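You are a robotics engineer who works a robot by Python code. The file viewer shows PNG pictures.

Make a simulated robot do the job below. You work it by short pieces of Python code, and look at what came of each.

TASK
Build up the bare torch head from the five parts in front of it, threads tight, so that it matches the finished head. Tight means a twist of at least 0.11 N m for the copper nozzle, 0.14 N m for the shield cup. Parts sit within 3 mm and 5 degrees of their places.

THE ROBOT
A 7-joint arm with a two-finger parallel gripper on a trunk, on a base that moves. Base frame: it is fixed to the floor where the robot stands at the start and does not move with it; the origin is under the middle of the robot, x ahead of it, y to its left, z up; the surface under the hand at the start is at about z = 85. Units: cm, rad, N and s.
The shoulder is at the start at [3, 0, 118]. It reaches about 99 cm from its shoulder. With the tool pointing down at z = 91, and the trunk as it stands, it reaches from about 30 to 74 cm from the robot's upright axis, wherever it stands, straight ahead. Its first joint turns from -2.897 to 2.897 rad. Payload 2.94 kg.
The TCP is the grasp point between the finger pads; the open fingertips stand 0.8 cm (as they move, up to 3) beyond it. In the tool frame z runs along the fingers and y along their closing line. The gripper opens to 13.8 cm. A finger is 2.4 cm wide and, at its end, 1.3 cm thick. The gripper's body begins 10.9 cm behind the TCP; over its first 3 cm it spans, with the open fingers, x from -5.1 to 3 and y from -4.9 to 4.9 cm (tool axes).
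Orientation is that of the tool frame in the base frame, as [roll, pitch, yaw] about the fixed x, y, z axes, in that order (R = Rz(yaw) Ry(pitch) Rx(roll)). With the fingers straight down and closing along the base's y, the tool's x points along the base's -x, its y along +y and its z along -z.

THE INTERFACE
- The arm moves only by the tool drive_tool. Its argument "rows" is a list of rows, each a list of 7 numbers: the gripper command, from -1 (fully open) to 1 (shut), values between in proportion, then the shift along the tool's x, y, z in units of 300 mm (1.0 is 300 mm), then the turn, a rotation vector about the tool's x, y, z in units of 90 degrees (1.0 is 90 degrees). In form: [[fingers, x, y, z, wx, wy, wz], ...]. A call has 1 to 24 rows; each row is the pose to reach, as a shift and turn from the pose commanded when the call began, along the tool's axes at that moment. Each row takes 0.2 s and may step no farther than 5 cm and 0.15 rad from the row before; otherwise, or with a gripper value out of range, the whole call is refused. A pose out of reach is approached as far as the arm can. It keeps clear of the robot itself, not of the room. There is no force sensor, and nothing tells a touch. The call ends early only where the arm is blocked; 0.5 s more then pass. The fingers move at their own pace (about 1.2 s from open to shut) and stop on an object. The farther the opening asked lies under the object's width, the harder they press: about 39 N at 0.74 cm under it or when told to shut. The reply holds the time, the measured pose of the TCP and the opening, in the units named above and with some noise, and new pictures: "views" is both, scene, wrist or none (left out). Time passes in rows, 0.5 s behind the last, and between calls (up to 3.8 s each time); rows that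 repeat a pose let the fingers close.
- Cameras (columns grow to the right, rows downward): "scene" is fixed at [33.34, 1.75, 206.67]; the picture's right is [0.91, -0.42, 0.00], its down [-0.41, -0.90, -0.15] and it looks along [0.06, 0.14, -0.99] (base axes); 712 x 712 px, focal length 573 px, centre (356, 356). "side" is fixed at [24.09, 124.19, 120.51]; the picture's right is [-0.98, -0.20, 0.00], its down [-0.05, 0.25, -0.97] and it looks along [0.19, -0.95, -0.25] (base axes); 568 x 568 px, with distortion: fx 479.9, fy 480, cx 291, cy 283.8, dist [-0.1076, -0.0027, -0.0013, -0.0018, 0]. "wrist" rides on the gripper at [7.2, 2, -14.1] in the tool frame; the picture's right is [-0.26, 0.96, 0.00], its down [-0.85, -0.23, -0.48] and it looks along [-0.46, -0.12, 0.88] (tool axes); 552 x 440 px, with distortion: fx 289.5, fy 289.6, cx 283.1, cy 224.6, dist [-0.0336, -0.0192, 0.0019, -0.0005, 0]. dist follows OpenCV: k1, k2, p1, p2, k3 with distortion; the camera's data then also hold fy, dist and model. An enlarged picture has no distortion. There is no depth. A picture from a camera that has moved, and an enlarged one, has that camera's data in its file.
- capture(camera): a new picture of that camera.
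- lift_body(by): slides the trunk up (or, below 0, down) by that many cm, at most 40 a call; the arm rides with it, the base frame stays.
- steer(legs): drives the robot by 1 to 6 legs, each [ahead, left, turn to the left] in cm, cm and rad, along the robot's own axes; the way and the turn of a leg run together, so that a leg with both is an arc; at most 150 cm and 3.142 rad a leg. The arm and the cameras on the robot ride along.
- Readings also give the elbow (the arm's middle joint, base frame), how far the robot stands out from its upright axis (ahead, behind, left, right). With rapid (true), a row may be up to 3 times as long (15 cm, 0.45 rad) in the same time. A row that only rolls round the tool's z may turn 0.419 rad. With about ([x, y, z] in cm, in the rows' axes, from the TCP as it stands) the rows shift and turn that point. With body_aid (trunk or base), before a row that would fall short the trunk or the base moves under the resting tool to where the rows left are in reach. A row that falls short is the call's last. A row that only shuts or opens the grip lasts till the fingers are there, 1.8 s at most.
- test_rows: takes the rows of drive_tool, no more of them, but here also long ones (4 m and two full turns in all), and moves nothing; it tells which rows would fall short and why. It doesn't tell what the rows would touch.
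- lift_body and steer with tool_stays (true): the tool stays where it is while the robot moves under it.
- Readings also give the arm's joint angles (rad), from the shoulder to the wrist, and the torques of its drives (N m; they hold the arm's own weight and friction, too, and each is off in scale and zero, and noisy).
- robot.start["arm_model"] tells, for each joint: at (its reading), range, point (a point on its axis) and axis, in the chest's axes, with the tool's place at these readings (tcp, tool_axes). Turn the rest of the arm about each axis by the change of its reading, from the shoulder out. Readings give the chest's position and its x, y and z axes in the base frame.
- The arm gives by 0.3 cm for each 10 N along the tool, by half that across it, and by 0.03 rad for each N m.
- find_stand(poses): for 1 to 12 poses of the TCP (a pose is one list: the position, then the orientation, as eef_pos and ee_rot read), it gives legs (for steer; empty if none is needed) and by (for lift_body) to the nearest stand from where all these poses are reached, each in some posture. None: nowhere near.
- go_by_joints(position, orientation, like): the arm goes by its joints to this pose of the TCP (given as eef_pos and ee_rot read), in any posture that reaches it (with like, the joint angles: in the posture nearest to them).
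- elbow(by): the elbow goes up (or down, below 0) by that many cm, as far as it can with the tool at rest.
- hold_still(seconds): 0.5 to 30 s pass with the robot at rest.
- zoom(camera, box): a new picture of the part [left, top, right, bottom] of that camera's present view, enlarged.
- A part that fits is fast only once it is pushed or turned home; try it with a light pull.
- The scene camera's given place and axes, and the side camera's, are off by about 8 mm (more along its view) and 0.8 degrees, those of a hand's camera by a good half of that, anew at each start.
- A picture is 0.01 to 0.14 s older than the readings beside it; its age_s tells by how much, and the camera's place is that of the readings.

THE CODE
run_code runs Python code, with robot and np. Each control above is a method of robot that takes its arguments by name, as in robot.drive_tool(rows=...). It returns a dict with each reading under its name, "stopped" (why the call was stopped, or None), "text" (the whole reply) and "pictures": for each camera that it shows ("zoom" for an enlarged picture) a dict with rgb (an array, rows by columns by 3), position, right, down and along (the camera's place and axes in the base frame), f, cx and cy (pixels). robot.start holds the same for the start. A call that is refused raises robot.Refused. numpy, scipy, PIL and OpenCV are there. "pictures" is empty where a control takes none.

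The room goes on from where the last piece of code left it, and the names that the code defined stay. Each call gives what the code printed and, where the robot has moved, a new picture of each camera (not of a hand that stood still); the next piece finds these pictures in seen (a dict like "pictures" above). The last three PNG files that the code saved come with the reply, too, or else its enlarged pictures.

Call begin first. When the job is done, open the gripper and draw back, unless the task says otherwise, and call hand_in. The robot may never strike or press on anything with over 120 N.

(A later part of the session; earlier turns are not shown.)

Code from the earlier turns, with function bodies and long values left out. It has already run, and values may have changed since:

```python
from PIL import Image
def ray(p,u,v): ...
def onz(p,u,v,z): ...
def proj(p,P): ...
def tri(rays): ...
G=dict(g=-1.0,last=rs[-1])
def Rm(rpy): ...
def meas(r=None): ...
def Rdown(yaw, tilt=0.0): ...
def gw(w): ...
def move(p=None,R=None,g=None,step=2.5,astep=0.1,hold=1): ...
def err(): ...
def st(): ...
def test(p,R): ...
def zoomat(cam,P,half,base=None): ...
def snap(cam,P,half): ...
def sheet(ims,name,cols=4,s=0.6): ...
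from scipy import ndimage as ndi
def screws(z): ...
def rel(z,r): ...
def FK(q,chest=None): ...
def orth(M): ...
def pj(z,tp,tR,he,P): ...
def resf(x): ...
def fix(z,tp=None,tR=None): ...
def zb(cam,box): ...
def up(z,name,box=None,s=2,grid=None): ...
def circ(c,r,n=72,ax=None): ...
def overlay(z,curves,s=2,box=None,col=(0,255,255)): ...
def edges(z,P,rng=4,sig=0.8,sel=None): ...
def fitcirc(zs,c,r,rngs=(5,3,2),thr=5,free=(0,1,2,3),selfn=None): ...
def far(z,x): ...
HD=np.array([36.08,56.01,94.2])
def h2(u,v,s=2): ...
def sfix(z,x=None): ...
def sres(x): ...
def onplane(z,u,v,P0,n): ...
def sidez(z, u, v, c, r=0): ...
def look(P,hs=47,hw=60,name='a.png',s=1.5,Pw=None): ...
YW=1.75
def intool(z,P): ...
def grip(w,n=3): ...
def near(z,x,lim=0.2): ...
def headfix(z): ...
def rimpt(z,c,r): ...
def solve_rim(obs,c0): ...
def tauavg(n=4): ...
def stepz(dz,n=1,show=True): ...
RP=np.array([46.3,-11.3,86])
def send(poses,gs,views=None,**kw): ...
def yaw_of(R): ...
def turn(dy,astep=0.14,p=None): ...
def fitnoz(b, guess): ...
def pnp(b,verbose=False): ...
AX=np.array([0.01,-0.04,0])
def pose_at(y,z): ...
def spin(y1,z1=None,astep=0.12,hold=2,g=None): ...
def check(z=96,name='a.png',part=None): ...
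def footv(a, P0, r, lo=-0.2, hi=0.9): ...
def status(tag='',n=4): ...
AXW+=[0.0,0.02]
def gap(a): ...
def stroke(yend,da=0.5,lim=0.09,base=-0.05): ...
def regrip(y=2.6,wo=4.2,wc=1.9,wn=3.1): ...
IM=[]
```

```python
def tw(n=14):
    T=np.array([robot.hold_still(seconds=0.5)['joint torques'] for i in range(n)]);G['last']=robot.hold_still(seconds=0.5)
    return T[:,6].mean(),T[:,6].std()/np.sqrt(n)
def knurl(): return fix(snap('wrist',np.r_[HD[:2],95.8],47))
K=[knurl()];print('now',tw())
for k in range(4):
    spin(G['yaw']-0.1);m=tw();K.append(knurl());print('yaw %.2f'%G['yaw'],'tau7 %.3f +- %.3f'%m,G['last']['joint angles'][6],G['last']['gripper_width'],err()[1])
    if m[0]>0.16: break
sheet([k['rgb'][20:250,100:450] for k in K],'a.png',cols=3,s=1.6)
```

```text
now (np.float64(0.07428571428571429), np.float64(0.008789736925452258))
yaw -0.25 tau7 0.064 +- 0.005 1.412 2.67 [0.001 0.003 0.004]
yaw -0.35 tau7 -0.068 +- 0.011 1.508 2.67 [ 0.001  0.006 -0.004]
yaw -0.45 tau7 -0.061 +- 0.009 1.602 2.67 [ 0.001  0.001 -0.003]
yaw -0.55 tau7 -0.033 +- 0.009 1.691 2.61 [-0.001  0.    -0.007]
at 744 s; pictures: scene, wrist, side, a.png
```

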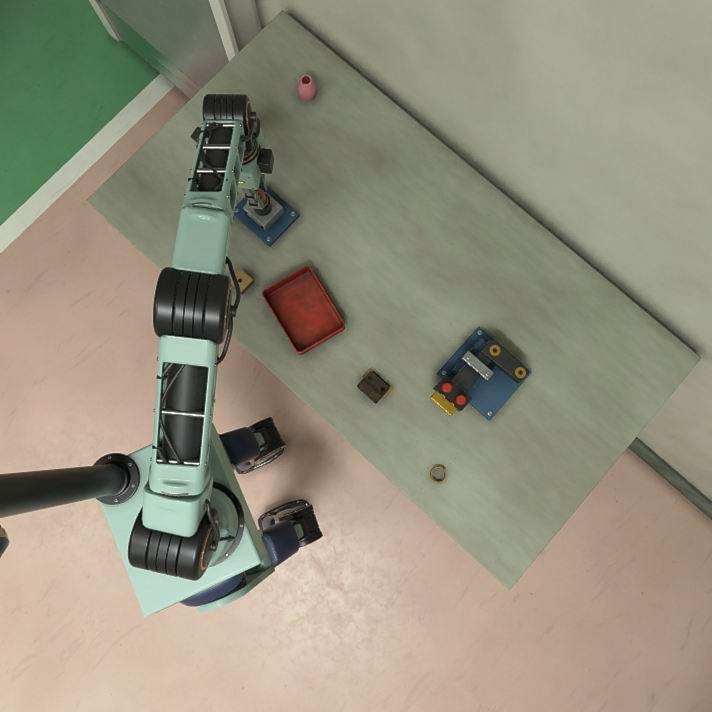

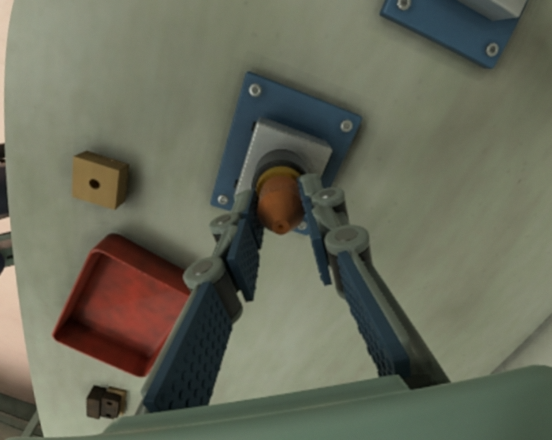

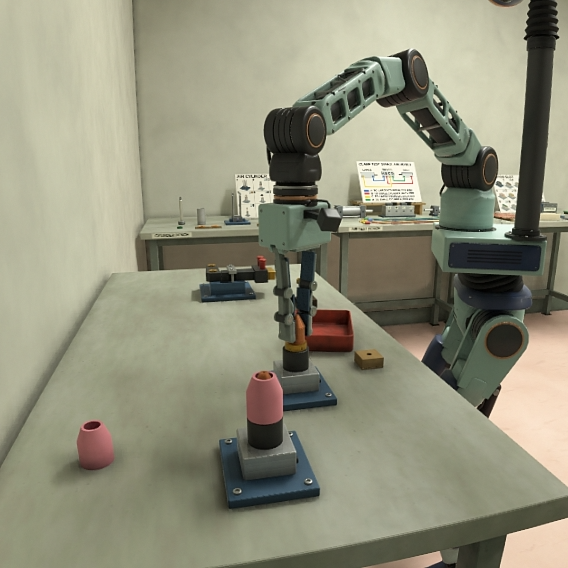

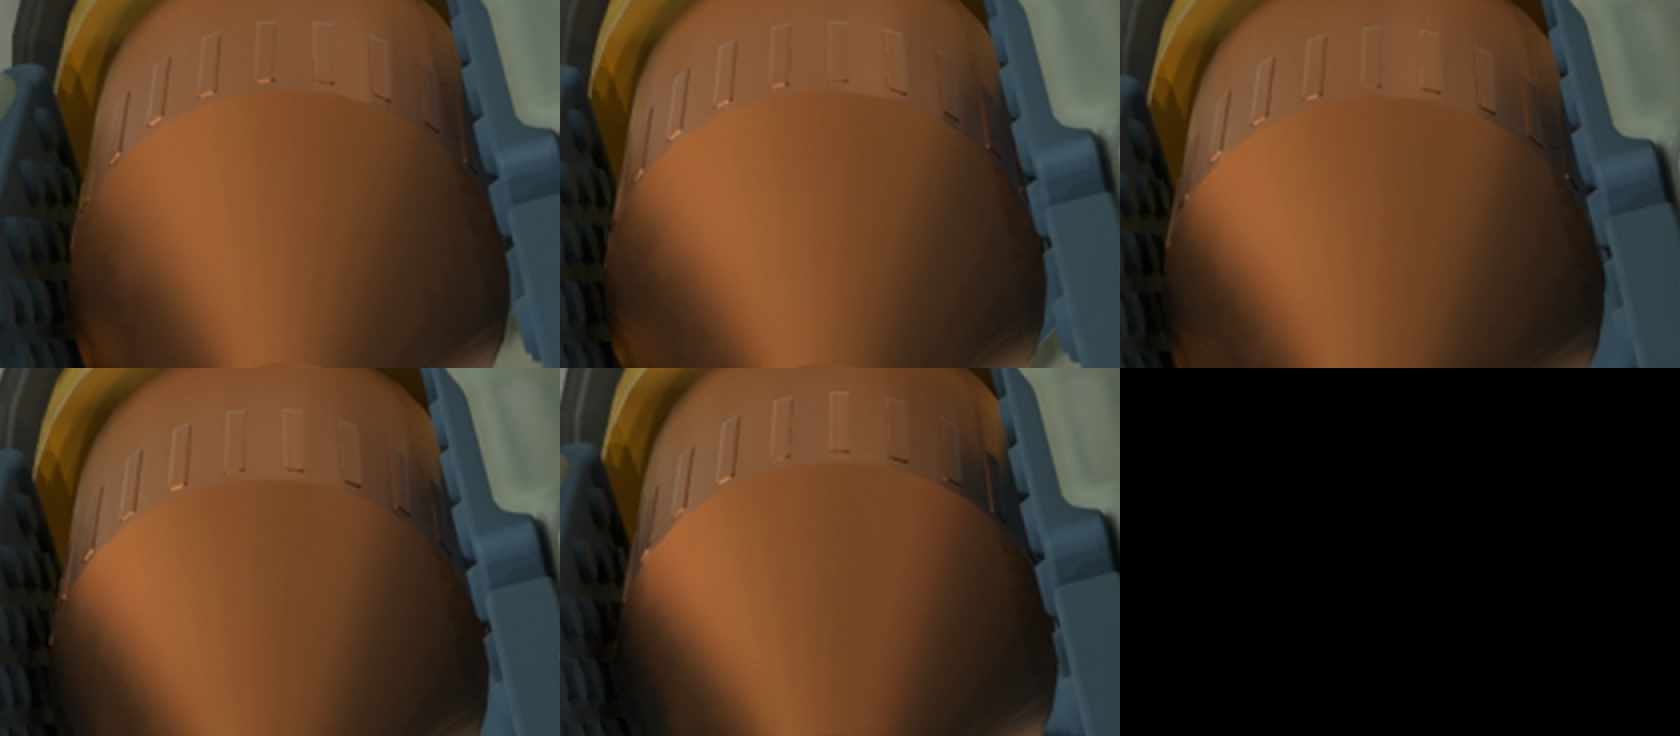

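```python
def kphase(b):
    x=fitnoz(b,[HD[0],HD[1],97.62]);x=fitnoz(b,x)
    d=b['position'][:2]-x[:2];a0=np.arctan2(d[1],d[0]);A=a0+np.linspace(-np.pi/4,np.pi/4,361)
    im=b['rgb'].astype(float).sum(-1);v=0
    for dz in np.linspace(-2.7,-2.05,9):
        uv=proj(b,x+np.stack([1.355*np.cos(A),1.355*np.sin(A),0*A+dz],1));v=v+ndi.map_coordinates(im,[uv[:,1],uv[:,0]],order=1)
    hp=np.abs(v-ndi.gaussian_filter1d(v,6));hp=hp-hp.mean()
    return np.angle((hp*np.hanning(361)*np.exp(24j*A)).sum())/24
print([round(kphase(k),3) for k in K])
grip(2.2,4);print('idle',tw(8))
for k in range(5):
    r=spin(G['yaw']-0.06,hold=0);t1=r['joint torques'][6];m=tw(8);K.append(knurl());print('yaw %.2f'%G['yaw'],'first',t1,'tau7 %.3f +- %.3f'%m,G['last']['gripper_width'],err()[1],'nozzle angle %.3f'%kphase(K[-1]))
    if m[0]>0.2: break
```

```text
[np.float64(-0.044), np.float64(-0.052), np.float64(-0.06), np.float64(-0.051), np.float64(-0.049)]
idle (np.float64(-0.03375), np.float64(0.011030851621701743))
yaw -0.61 first 0.11 tau7 0.100 +- 0.013 2.61 [0.002 0.002 0.005] nozzle angle -0.076
yaw -0.67 first 0.25 tau7 0.155 +- 0.012 2.66 [0.001 0.002 0.003] nozzle angle -0.125
yaw -0.73 first 0.2 tau7 0.176 +- 0.007 2.66 [0.004 0.003 0.006] nozzle angle 0.082
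yaw -0.79 first 0.25 tau7 0.171 +- 0.014 2.66 [0.001 0.005 0.009] nozzle angle 0.028
yaw -0.85 first 0.33 tau7 0.236 +- 0.009 2.66 [-0.001  0.004  0.012] nozzle angle -0.004
at 778 s; pictures: scene, wrist, side, 1486_zoom.png, 1499_zoom.png, 1512_zoom.png
```

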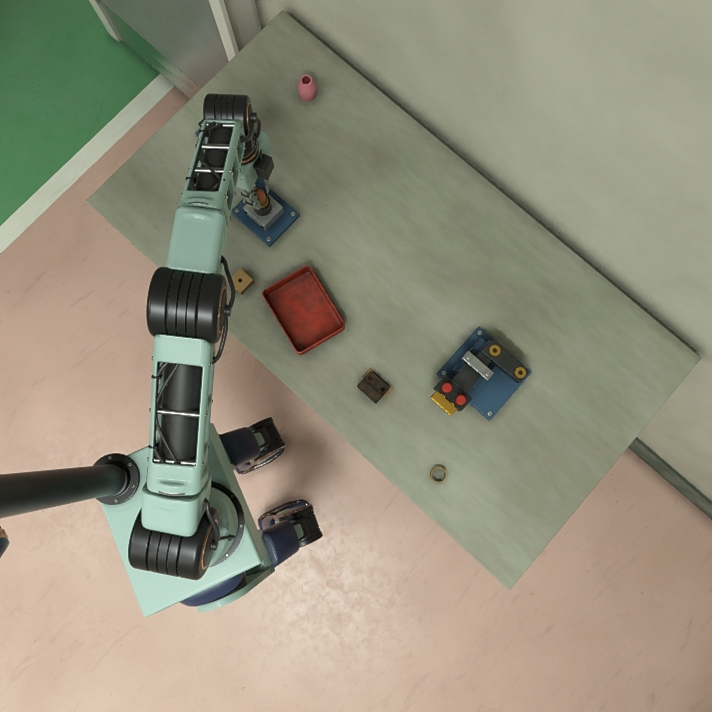

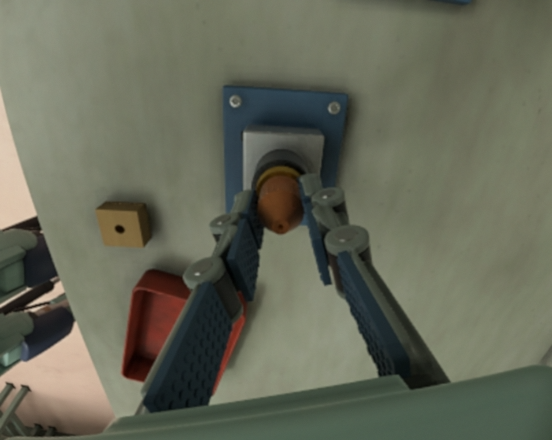

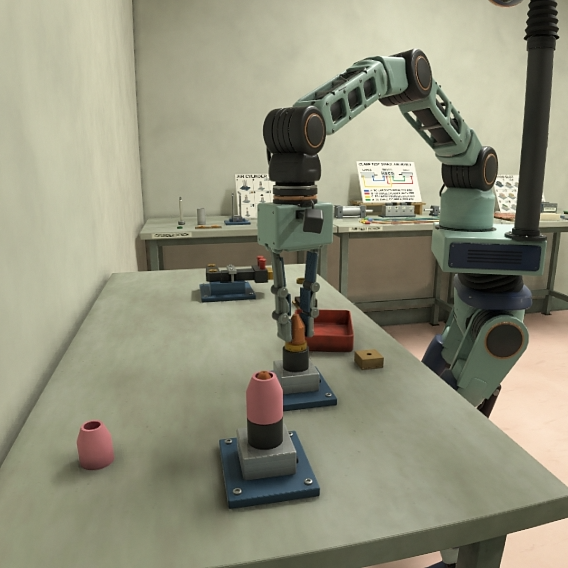

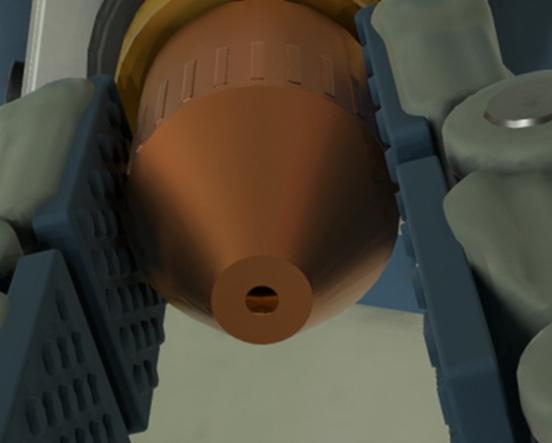

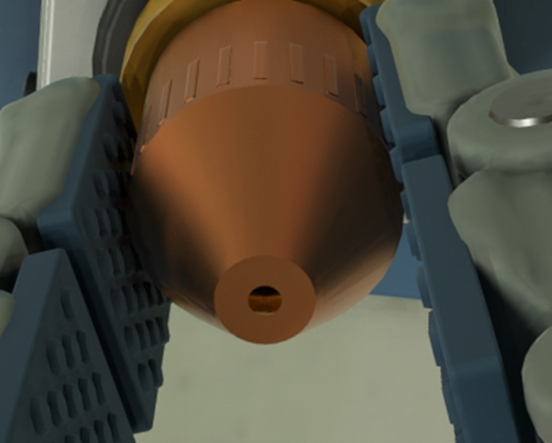

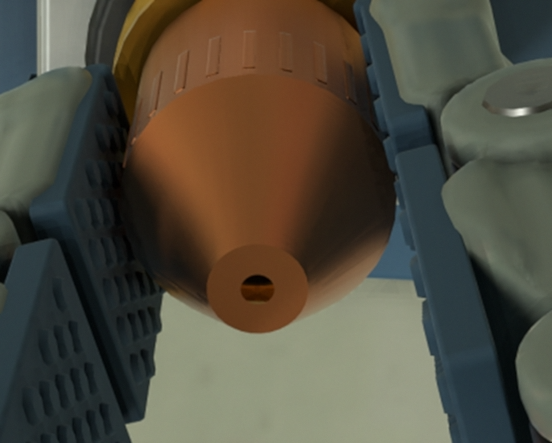

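```python
grip(4.6,4);print('free',tw(8))
spin(G['yaw'],103);spin(0.9)
a=sfix(snap('side',[36.08,56.01,95.5],47));up(a,'a.png')
move([45,30,105],Rdown(0.5),hold=0)
move([45,-8,103],Rdown(-0.2),g=gw(6),hold=1)
RV=[]
for p,y,t in [([46,-11,97],-0.2,0),([46,-11.5,97],1.2,0),([46,-11,97],-0.2,0),([46.5,-11,97],-1.6,0)]:
    move(p,Rdown(y,t),hold=3);RV.append(fix(snap('wrist',RP,55)))
st()
sheet([z['rgb'] for z in RV],'b.png',cols=2,s=1.5)
```

```text
free (np.float64(-0.0475), np.float64(0.005229125165837972))
t 812.0 pos [46.49, -10.92, 97.36] rot [-3.136, 0.0, 1.543] w 5.99 
  err [-0.01  0.08  0.36] [0.    0.006 0.001] 
  q [0.105, 0.492, -0.169, 1.957, 0.12, 0.707, 1.253] tau [0.28, -21.49, -0.05, -5.77, 0.11, -0.11, -0.05] base [0.2, 0.34, -0.002] trunk [-41.0, 4.4]
at 812 s; pictures: scene, wrist, side, a.png, b.png
```

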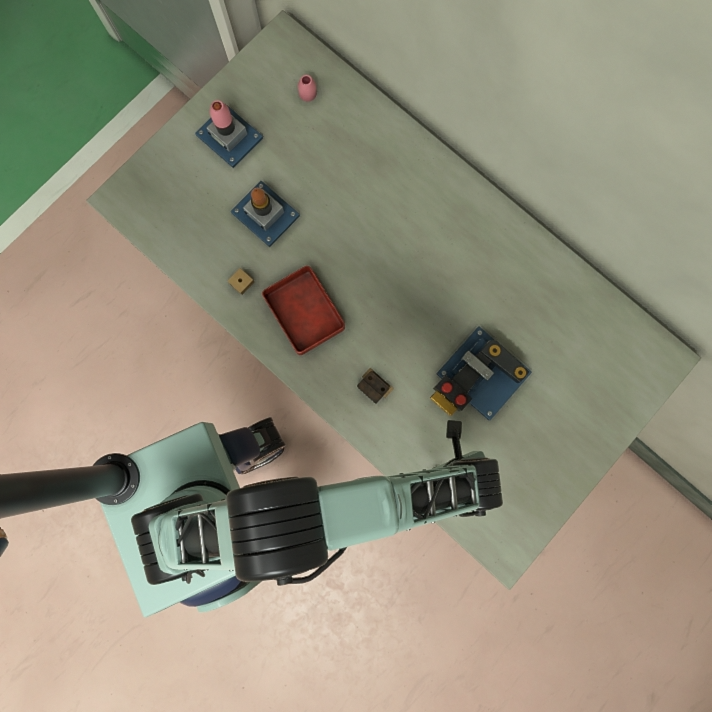

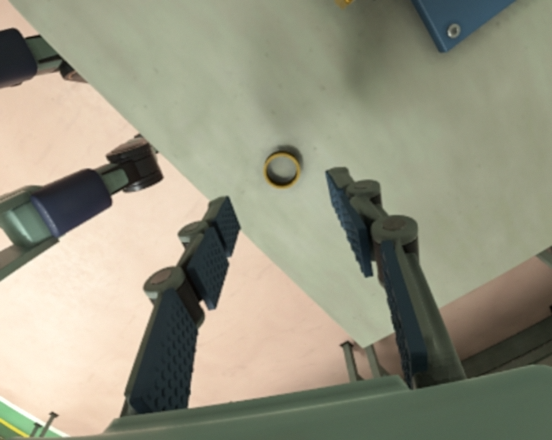

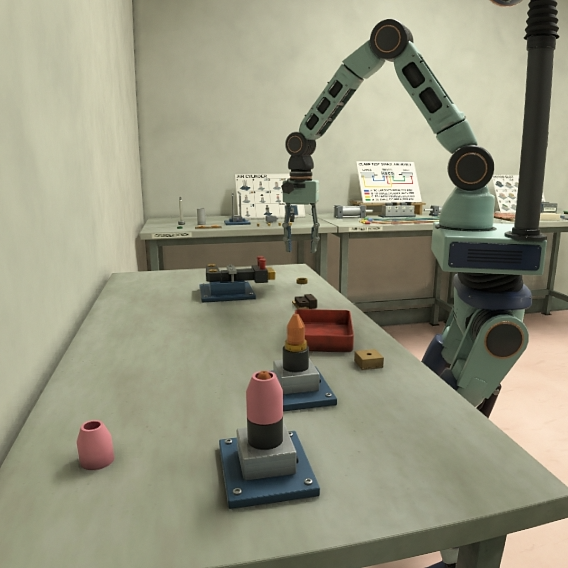

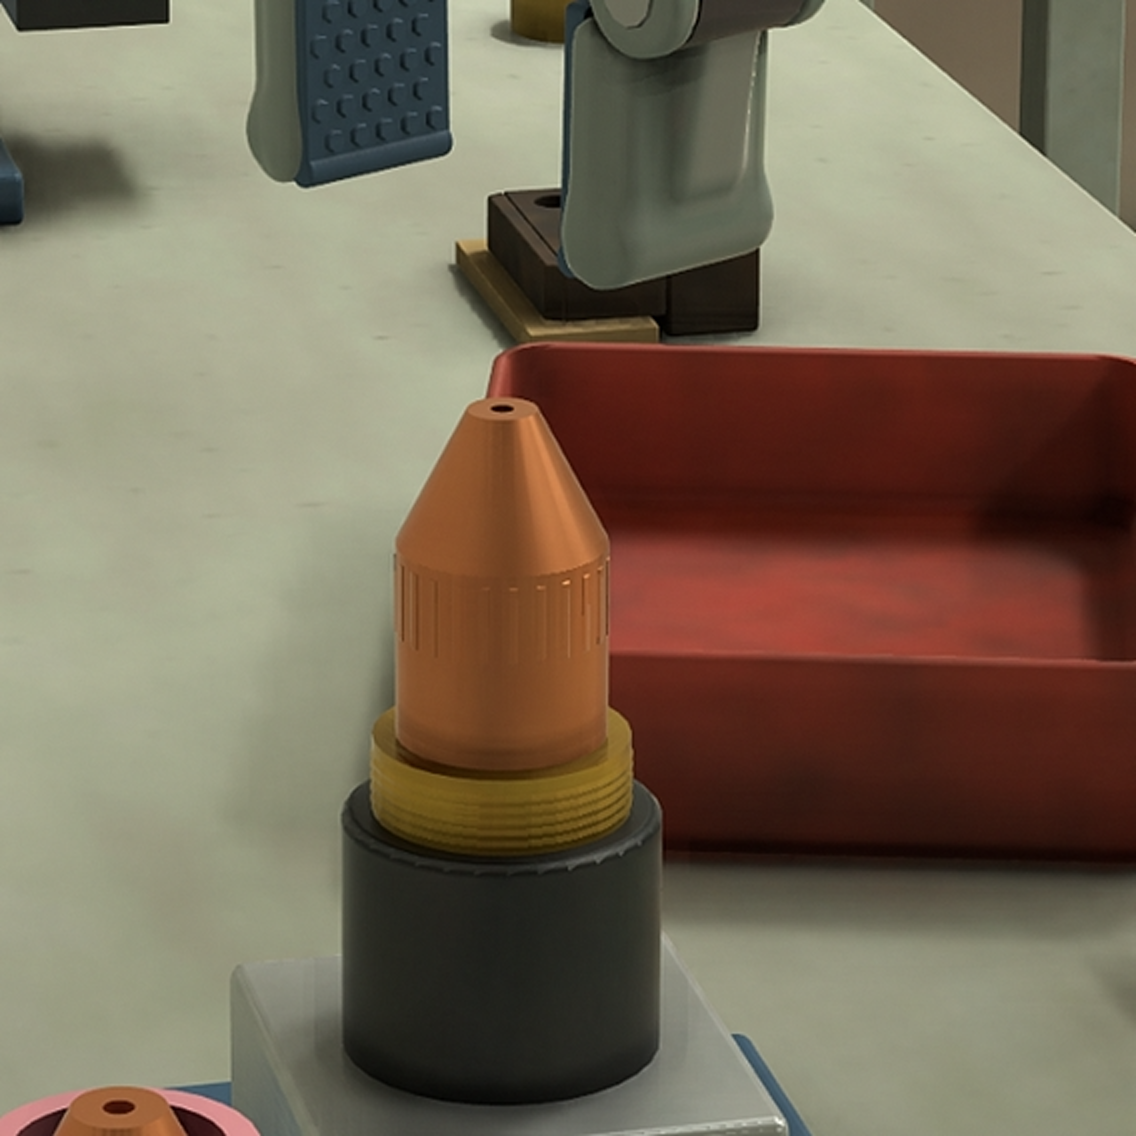

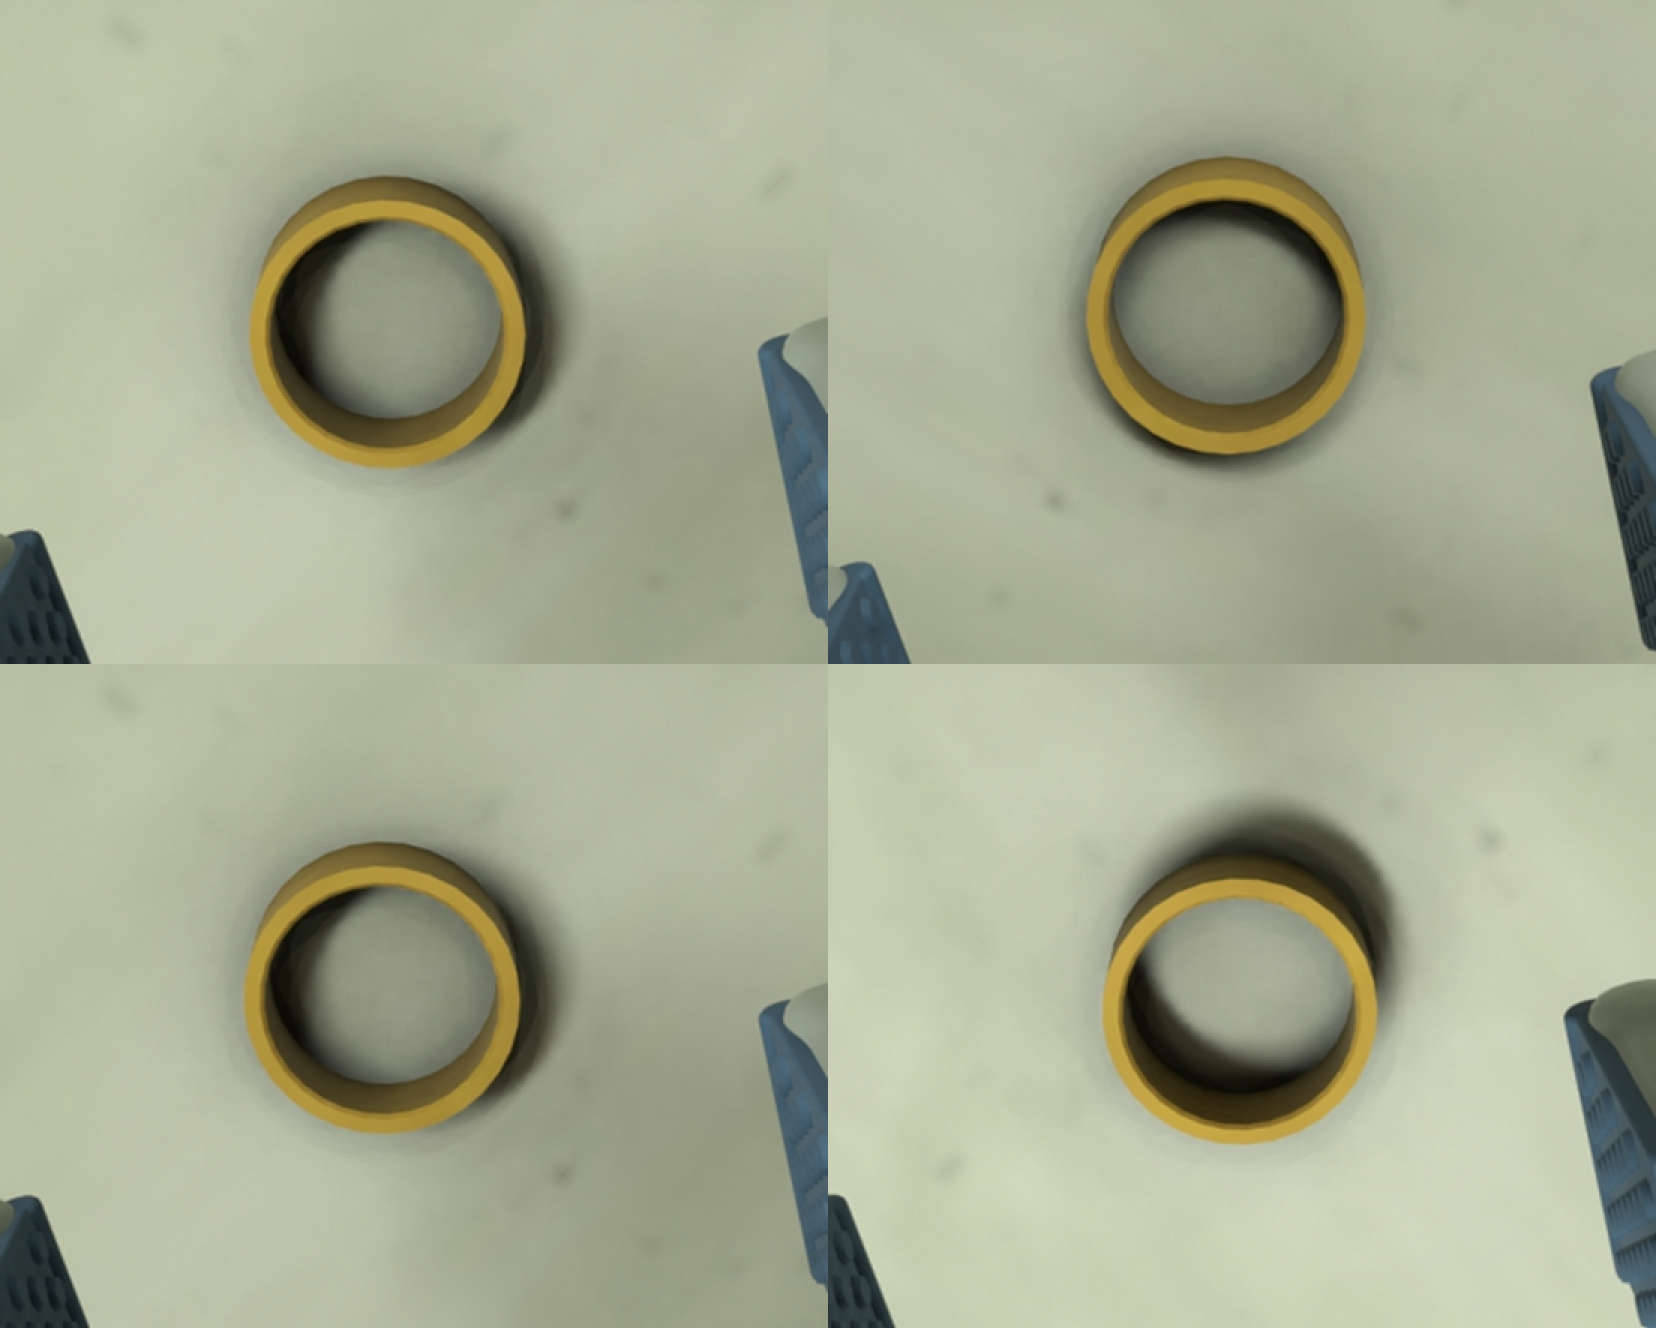

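```python
print('nozzle tip',sidez(a,*h2(502.5,408.5),HD))
RTp,e=tri([ray(RV[0],*h2(388,333,1.5)),ray(RV[1],*h2(1226.5-828,316.5,1.5)),ray(RV[2],*h2(382.5,999.5-664,1.5)),ray(RV[3],*h2(1240-828,1011-664,1.5))]);print(RTp,e)
for z in RV:
    o=fitcirc([z],RTp,1.65,rngs=(6,3,2),free=(0,1,3))[0];i_=fitcirc([z],o[:3],1.41,rngs=(4,2),free=(3,))[0];f_=fitcirc([z],o[:3]-[0,0,1.2],o[3],rngs=(5,2),free=(2,),selfn=lambda z,x:near(z,x,0.7))[0]
    print(o,i_[3],f_[2])
move([RTp[0],RTp[1]-0.08,95],Rdown(-0.2),g=gw(5.2),hold=2)
move([RTp[0],RTp[1]-0.08,91],step=0.8,hold=3);st()
b=fix(snap('wrist',RTp,65));o=fitcirc([b],RTp,1.65,rngs=(14,6,3,2),free=(0,1))[0];print(o,intool(b,o[:3]))
Image.fromarray(overlay(b,[circ(o[:3],1.65)],s=1.5)).save('a.png')
```

```text
nozzle tip [36.059 56.007 97.629]
[ 46.273 -11.641  86.138] [np.float64(0.05413500547671981), np.float64(0.025968185653706604), np.float64(0.04775238925618555), np.float64(0.024586722136509573)]
[ 46.285 -11.635  86.138   1.646] 1.3949463928225803 84.9356681904723
[ 46.323 -11.632  86.138   1.651] 1.400009968458837 84.92619257464399
[ 46.355 -11.7    86.138   1.649] 1.398210224547112 84.94939002436331
[ 46.225 -11.685  86.138   1.647] 1.4063862599180066 85.01576036847116
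t 817.0 pos [46.25, -11.64, 91.27] rot [3.14, 0.003, 2.939] w 5.2 
  err [-0.023  0.081  0.27 ] [ 0.001 -0.003 -0.003] 
  q [0.372, 0.614, 0.133, 1.977, -0.145, 0.557, 0.063] tau [0.24, -23.39, 1.27, -4.66, 0.11, -0.08, -0.08] base [0.2, 0.34, -0.002] trunk [-41.0, 4.4]
[ 46.29  -11.669  86.138   1.65 ] [-0.029 -0.028  5.142]
at 818 s; pictures: scene, wrist, side, a.png
```

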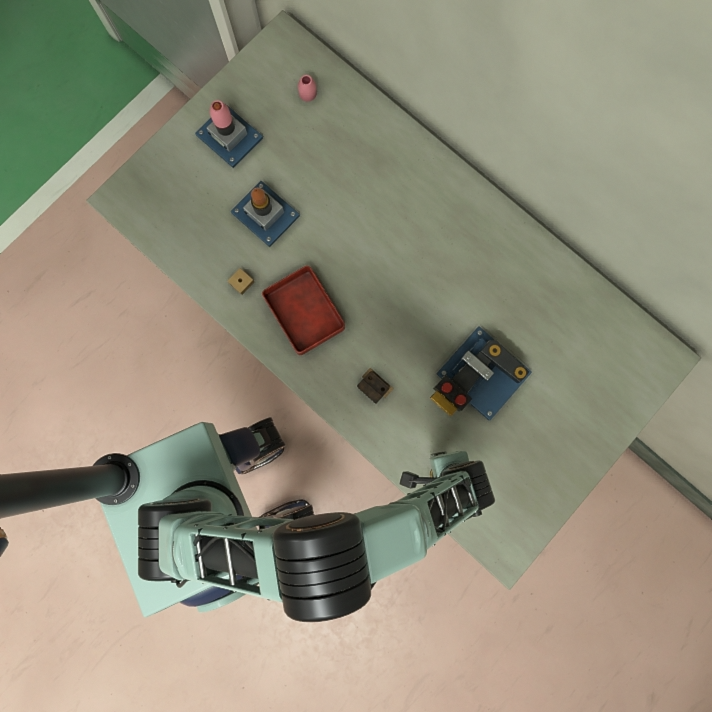

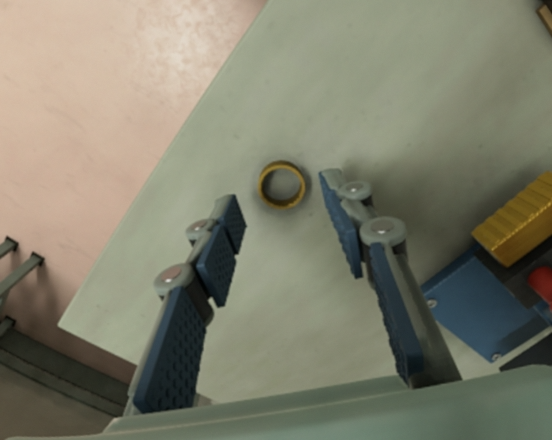

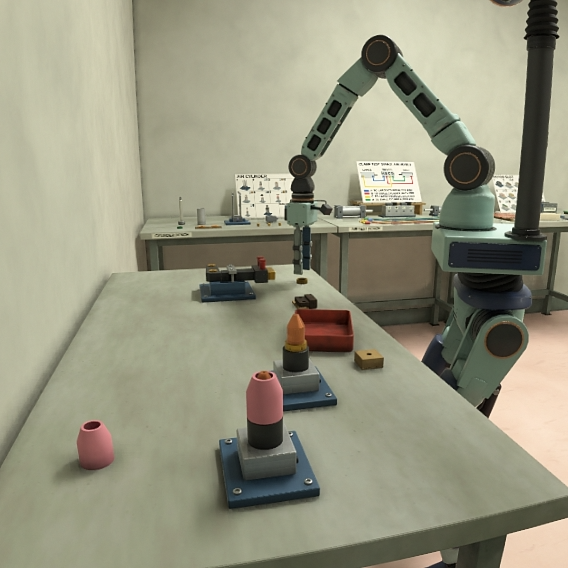

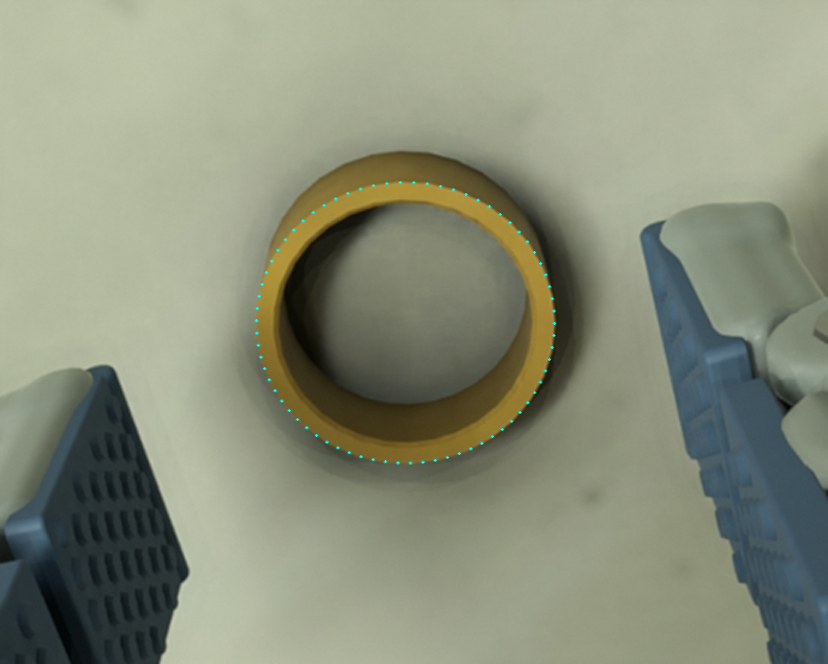

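```python
move(G['p']+[0.03,0,-2.7],step=0.5,hold=2);print(tauavg())
stepz(-0.2,2)
b=fix(snap('wrist',RTp,65));o=fitcirc([b],RTp,1.65,rngs=(14,6,3,2),free=(0,1,2))[0];print(o,intool(b,o[:3]))
assert np.abs(intool(b,o[:3])[:2]).max()<0.25
grip(3.7);grip(2.8,4);st()
b0=fix(snap('wrist',RTp,65));o=fitcirc([b0],o[:3],1.65,rngs=(6,3,2),free=(0,1,2))[0];RTt=intool(b0,o[:3]);print(RTt)
move(G['p']+[0,0,3],step=0.6,hold=1)
move([46,-9,105],step=2,hold=1)
move([46,25,105],Rdown(0.7),hold=0)
move([37,53,105],Rdown(YW),hold=1)
G['yaw']=YW;ECC=np.r_[(RTt-AX)[:2],0]*[1,0,0];print(ECC)
move(*pose_at(YW,104),step=1.5,hold=2)
spin(YW,101.2);st()
a,b=check(z=97.5)
Image.fromarray(overlay(b0,[circ(o[:3],1.65)],s=1.5)).save('b.png')
```

```text
[  0.307 -23.253   1.328  -4.33    0.075  -0.11   -0.062]
cmd z 88.10 err [-0.193  0.121  0.27 ] fk err [-0.066  0.088  0.342] [ 0.001 -0.003 -0.003] tau [  0.117 -23.09    1.43   -4.56    0.073  -0.107  -0.037] w 5.2
cmd z 87.90 err [-0.023  0.131  0.18 ] fk err [-0.096  0.057  0.314] [ 0.001 -0.003 -0.003] tau [  0.27  -23.123   1.21   -4.37    0.06   -0.103  -0.063] w 5.2
[ 46.323 -11.679  86.101   1.65 ] [-0.054 -0.081  1.979]
t 828.8 pos [46.28, -11.59, 88.08] rot [3.14, 0.003, 2.939] w 3.31 
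  err [-0.023  0.131  0.18 ] [ 0.001 -0.003 -0.003] 
  q [0.374, 0.689, 0.134, 1.974, -0.183, 0.489, 0.096] tau [0.33, -23.23, 1.45, -4.46, 0.06, -0.07, -0.04] base [0.2, 0.34, -0.002] trunk [-41.0, 4.4]
[-0.059 -0.042  1.986]
[-0.069 -0.     0.   ]
t 841.7 pos [36.12, 55.98, 101.41] rot [3.139, 0.001, -1.396] w 3.31 
  err [0.078 0.182 0.21 ] [ 0.001  0.003 -0.004] 
  q [-0.738, 1.019, 0.661, 0.991, -0.572, 1.292, -0.442] tau [0.3, -30.79, 3.67, -6.76, 0.11, -0.13, -0.09] base [0.2, 0.34, -0.002] trunk [-41.0, 4.4]
part axis - head [0.026 0.003 3.756] tilt [-0.003  0.001]
at 843 s; pictures: scene, wrist, side, a.png, b.png
```

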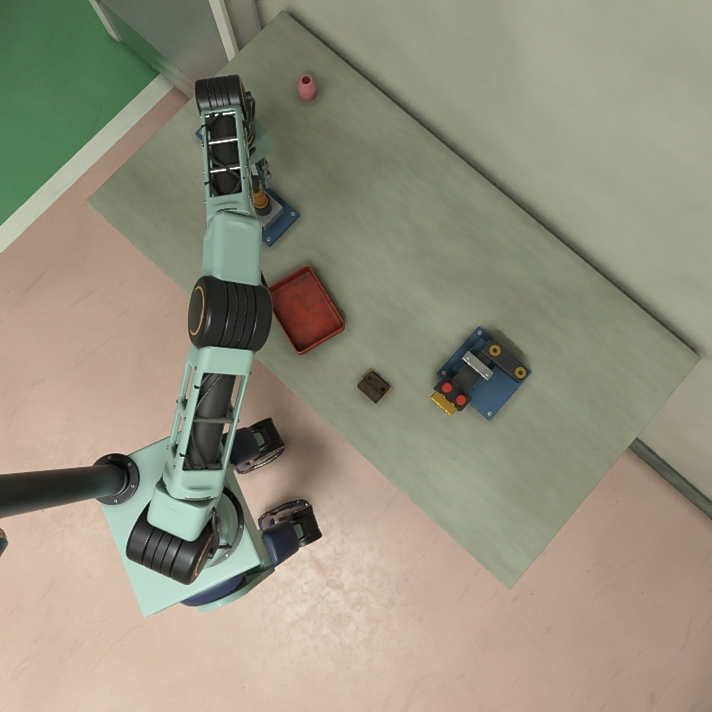

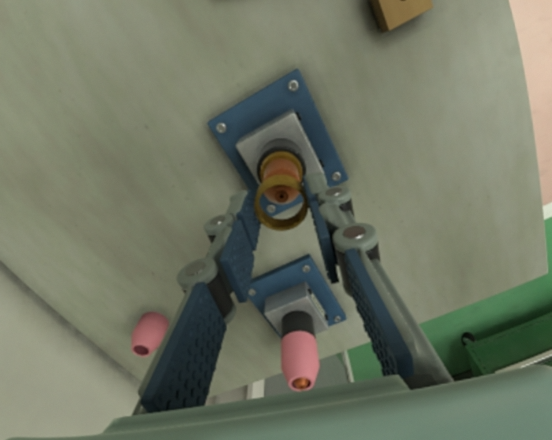

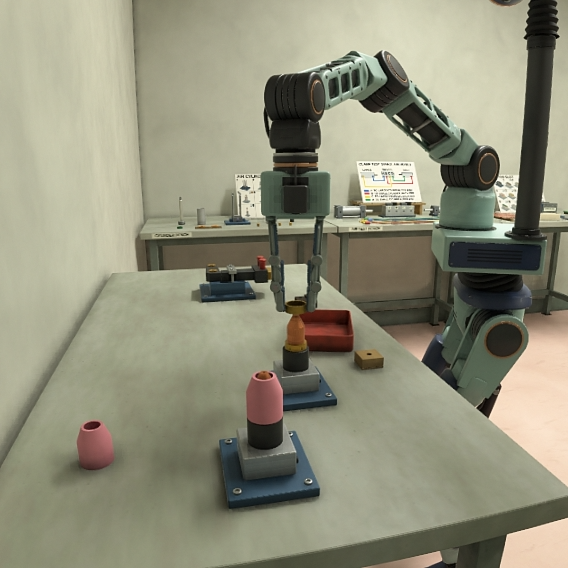

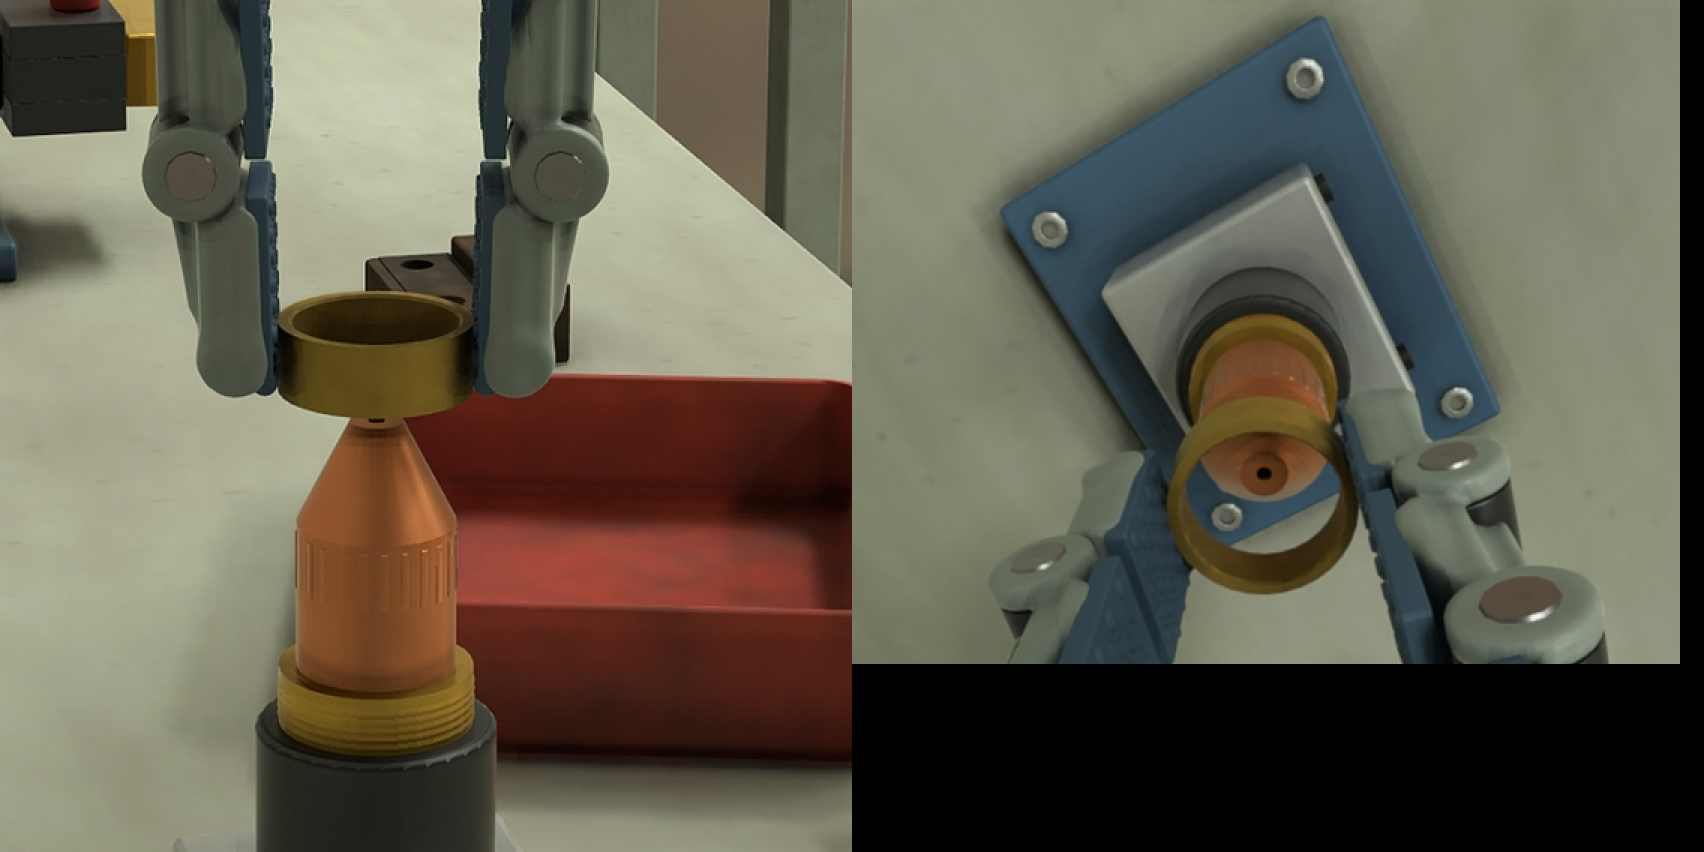

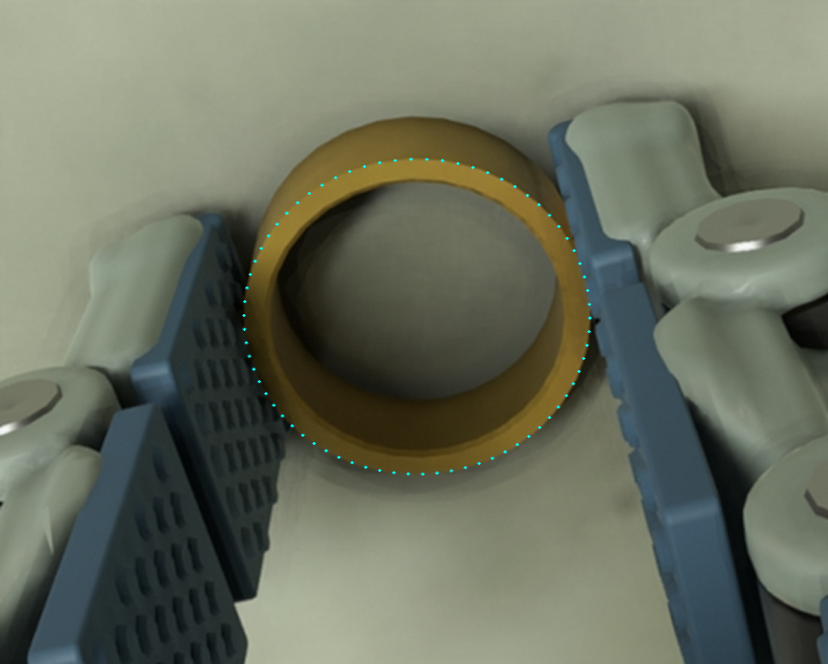

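```python
AXW+=[-0.015,0]
spin(YW,99.3);T0=tauavg(4);print(T0)
def down_until(zmin,dz=0.25,lim=1.5):
    while G['p'][2]>zmin+1e-6:
        move(G['p']+[0,0,-min(dz,G['p'][2]-zmin)],step=0.15,hold=2);t=tauavg(3)
        print('z %.2f'%G['p'][2],err()[0],t-T0)
        if t[1]-T0[1]>lim: return True
    return False
hit=down_until(96.6)
if not hit: hit=down_until(96.1,0.1)
a,b=check(z=95.5)
```

```text
[  0.277 -30.855   3.93   -6.793   0.087  -0.092  -0.042]
z 99.05 [-0.027  0.062  0.31 ] [-0.011 -0.108  0.073 -0.074 -0.021 -0.027 -0.031]
z 98.80 [0.023 0.102 0.27 ] [-0.317 -0.095  0.067  0.123 -0.024 -0.008  0.009]
z 98.55 [0.053 0.122 0.21 ] [ 0.339  0.438 -0.387  0.989 -0.004  0.446 -0.024]
z 98.30 [0.063 0.082 0.33 ] [ 1.086  0.205 -0.753  0.109 -0.387  0.186 -0.014]
z 98.05 [0.093 0.162 0.07 ] [ 0.043 -0.238 -0.07   0.086 -0.077  0.016  0.002]
z 97.80 [0.013 0.102 0.18 ] [ 0.059 -0.282  0.12   0.039 -0.031 -0.001 -0.038]
z 97.55 [0.033 0.262 0.2  ] [-0.117 -0.115  0.173  0.129 -0.004  0.029 -0.007]
z 97.30 [0.063 0.082 0.16 ] [-0.064 -0.205 -0.237  0.173  0.006 -0.021 -0.008]
z 97.05 [-0.077  0.222  0.27 ] [-0.111 -0.382  0.107  0.083 -0.021 -0.004 -0.018]
z 96.80 [-0.067  0.082  0.35 ] [ 0.729  0.528 -0.537  0.953 -0.111  0.486 -0.018]
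z 96.60 [-0.007  0.172  0.33 ] [ 0.019 -0.335 -0.097  0.249  0.003  0.062 -0.011]
z 96.50 [-0.107  0.102  0.34 ] [-0.017 -0.475  0.203  0.183 -0.014  0.016 -0.018]
z 96.40 [0.043 0.152 0.17 ] [-0.127 -0.178 -0.027  0.296 -0.041 -0.001 -0.004]
z 96.30 [0.043 0.162 0.25 ] [-0.081  1.598 -0.34   1.239 -0.004  0.109  0.002]
part axis - head [-0.014 -0.007 -1.161] tilt [-0.001  0.001]
at 881 s; pictures: scene, wrist, side, a.png
```

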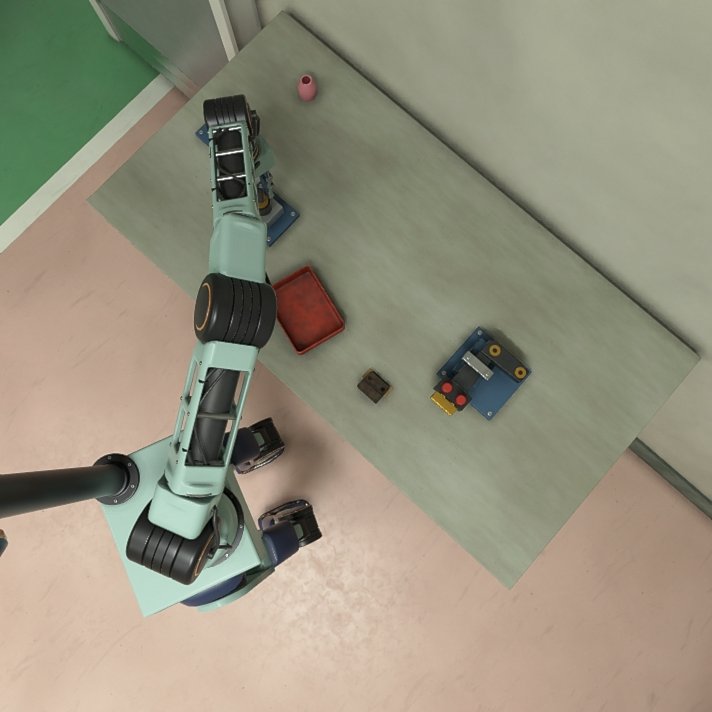

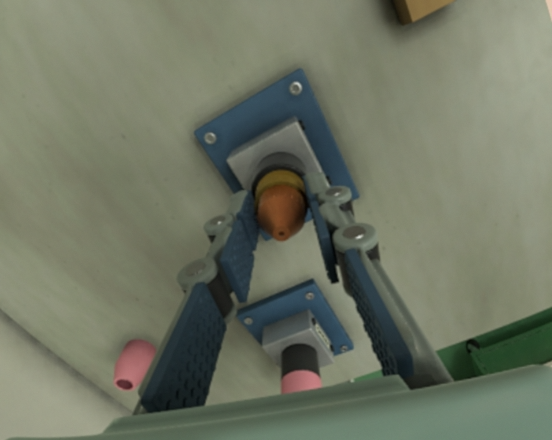

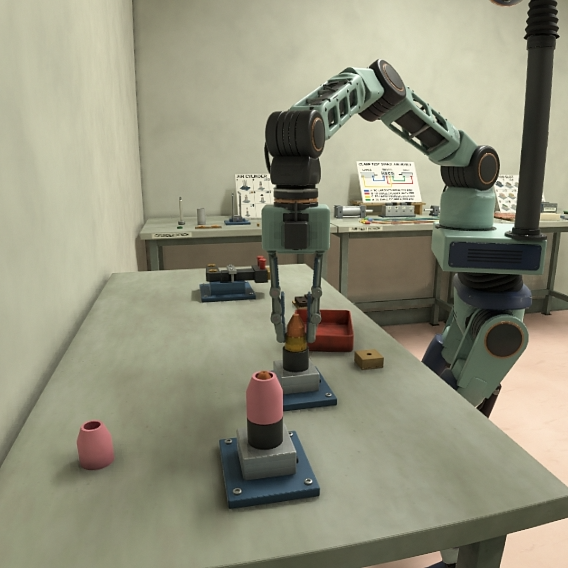

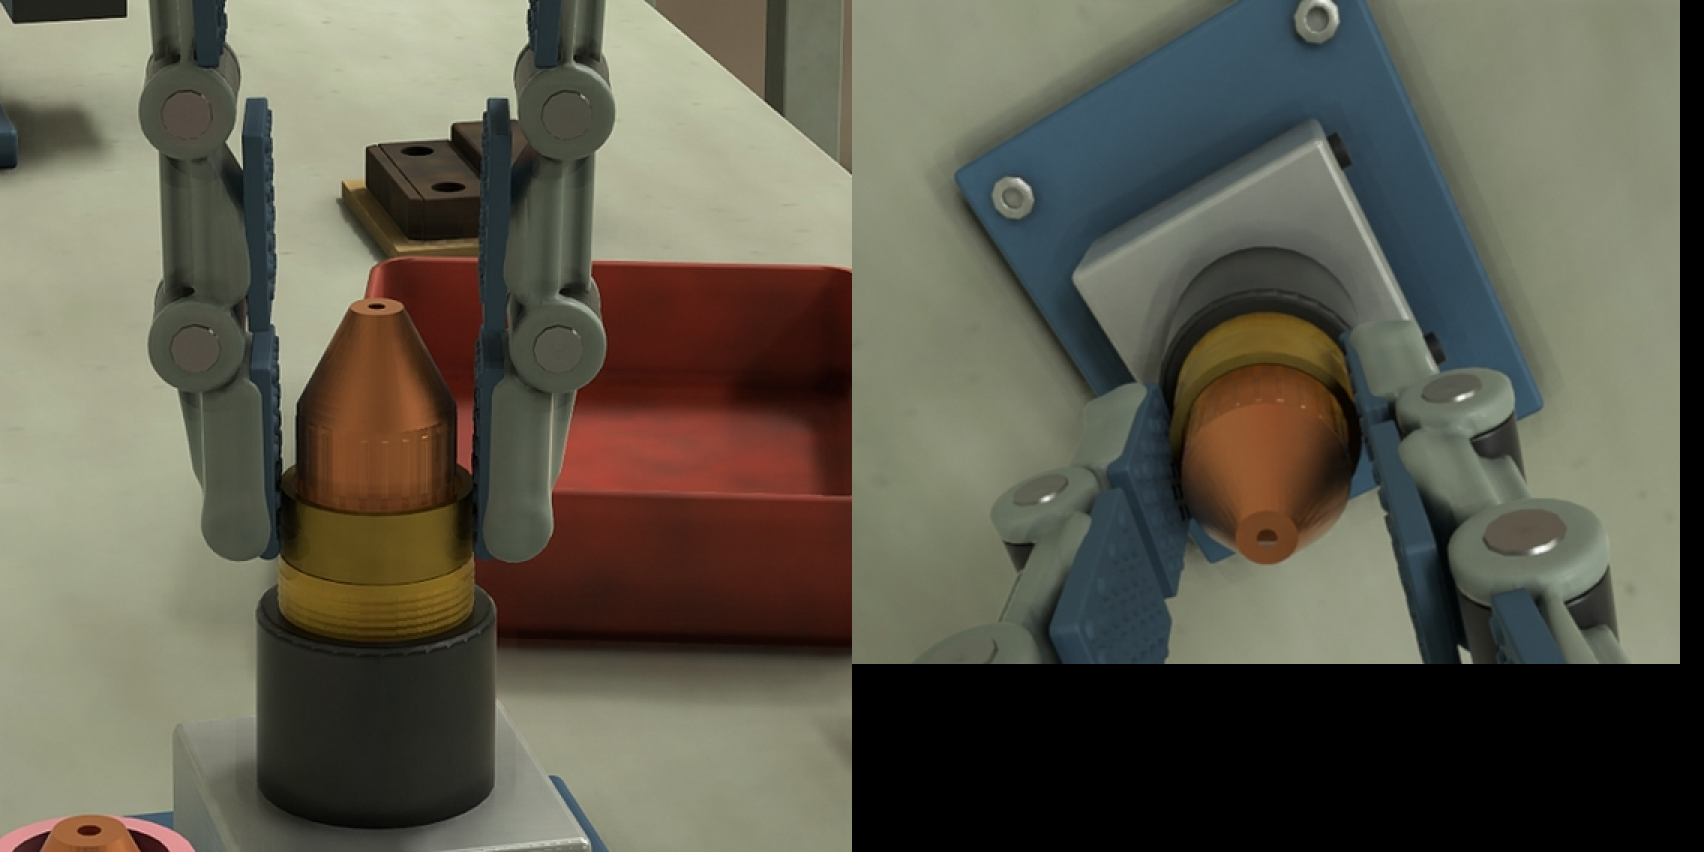

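```python
stepz(-0.1,2);spin(YW,96.32)
grip(4.8,4);spin(YW,103)
a=sfix(snap('side',[36.08,56.01,95.5],47));up(a,'a.png',s=1.5)
move([40,35,112],Rdown(0.7),hold=1)
move([44,18,114],Rdown(0.41),g=gw(7),hold=2);st();e0=err();R0=meas()[1]
r=robot.steer(legs=[[-16.8,41.3,0.0]]);print(r['text']);G['last']=r
```

```text
cmd z 96.20 err [0.043 0.152 0.35 ] fk err [0.047 0.065 0.428] [ 0.003  0.001 -0.004] tau [  0.477 -27.563   3.163  -5.11    0.08   -0.037  -0.053] w 3.31
cmd z 96.10 err [0.043 0.152 0.45 ] fk err [0.044 0.065 0.525] [ 0.003  0.001 -0.004] tau [  0.127 -27.473   3.373  -5.083   0.103  -0.033  -0.06 ] w 3.31
t 896.8 pos [44.2, 18.18, 114.29] rot [-3.14, -0.004, -2.732] w 7.0 
  err [0.2  0.18 0.29] [-0.003  0.003 -0.   ] 
  q [-0.03, 0.26, 0.457, 1.765, -0.126, 1.15, 0.117] tau [0.05, -17.23, 1.79, -8.04, 0.01, -0.02, -0.02] base [0.2, 0.34, -0.002] trunk [-41.0, 4.4]
clock: 901.0
eef_pos: [27.23, 59.17, 114.27]
ee_rot: [-3.14, -0.007, -2.729]
gripper_width: 7.0
joint angles: [-0.031, 0.26, 0.457, 1.765, -0.127, 1.15, 0.119]
joint torques: [0.15, -17.9, 1.42, -7.62, 0.1, -0.14, -0.08]
elbow: [-1.48, 43.16, 152.62]
trunk travel left (down, up): [-40.9, 4.5]
robot x, y, heading: [-16.71, 41.0, 0.001]
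stands out: [49.4, 28.3, 28.3, 28.3]
chest position: [-16.58, 41.1, 118.79]
chest axes: [[1.0, 0.0015, 0.0], [-0.0015, 1.0, 0.0002], [0.0, -0.0002, 1.0]]
at 901 s; pictures: scene, wrist, side, a.png
```

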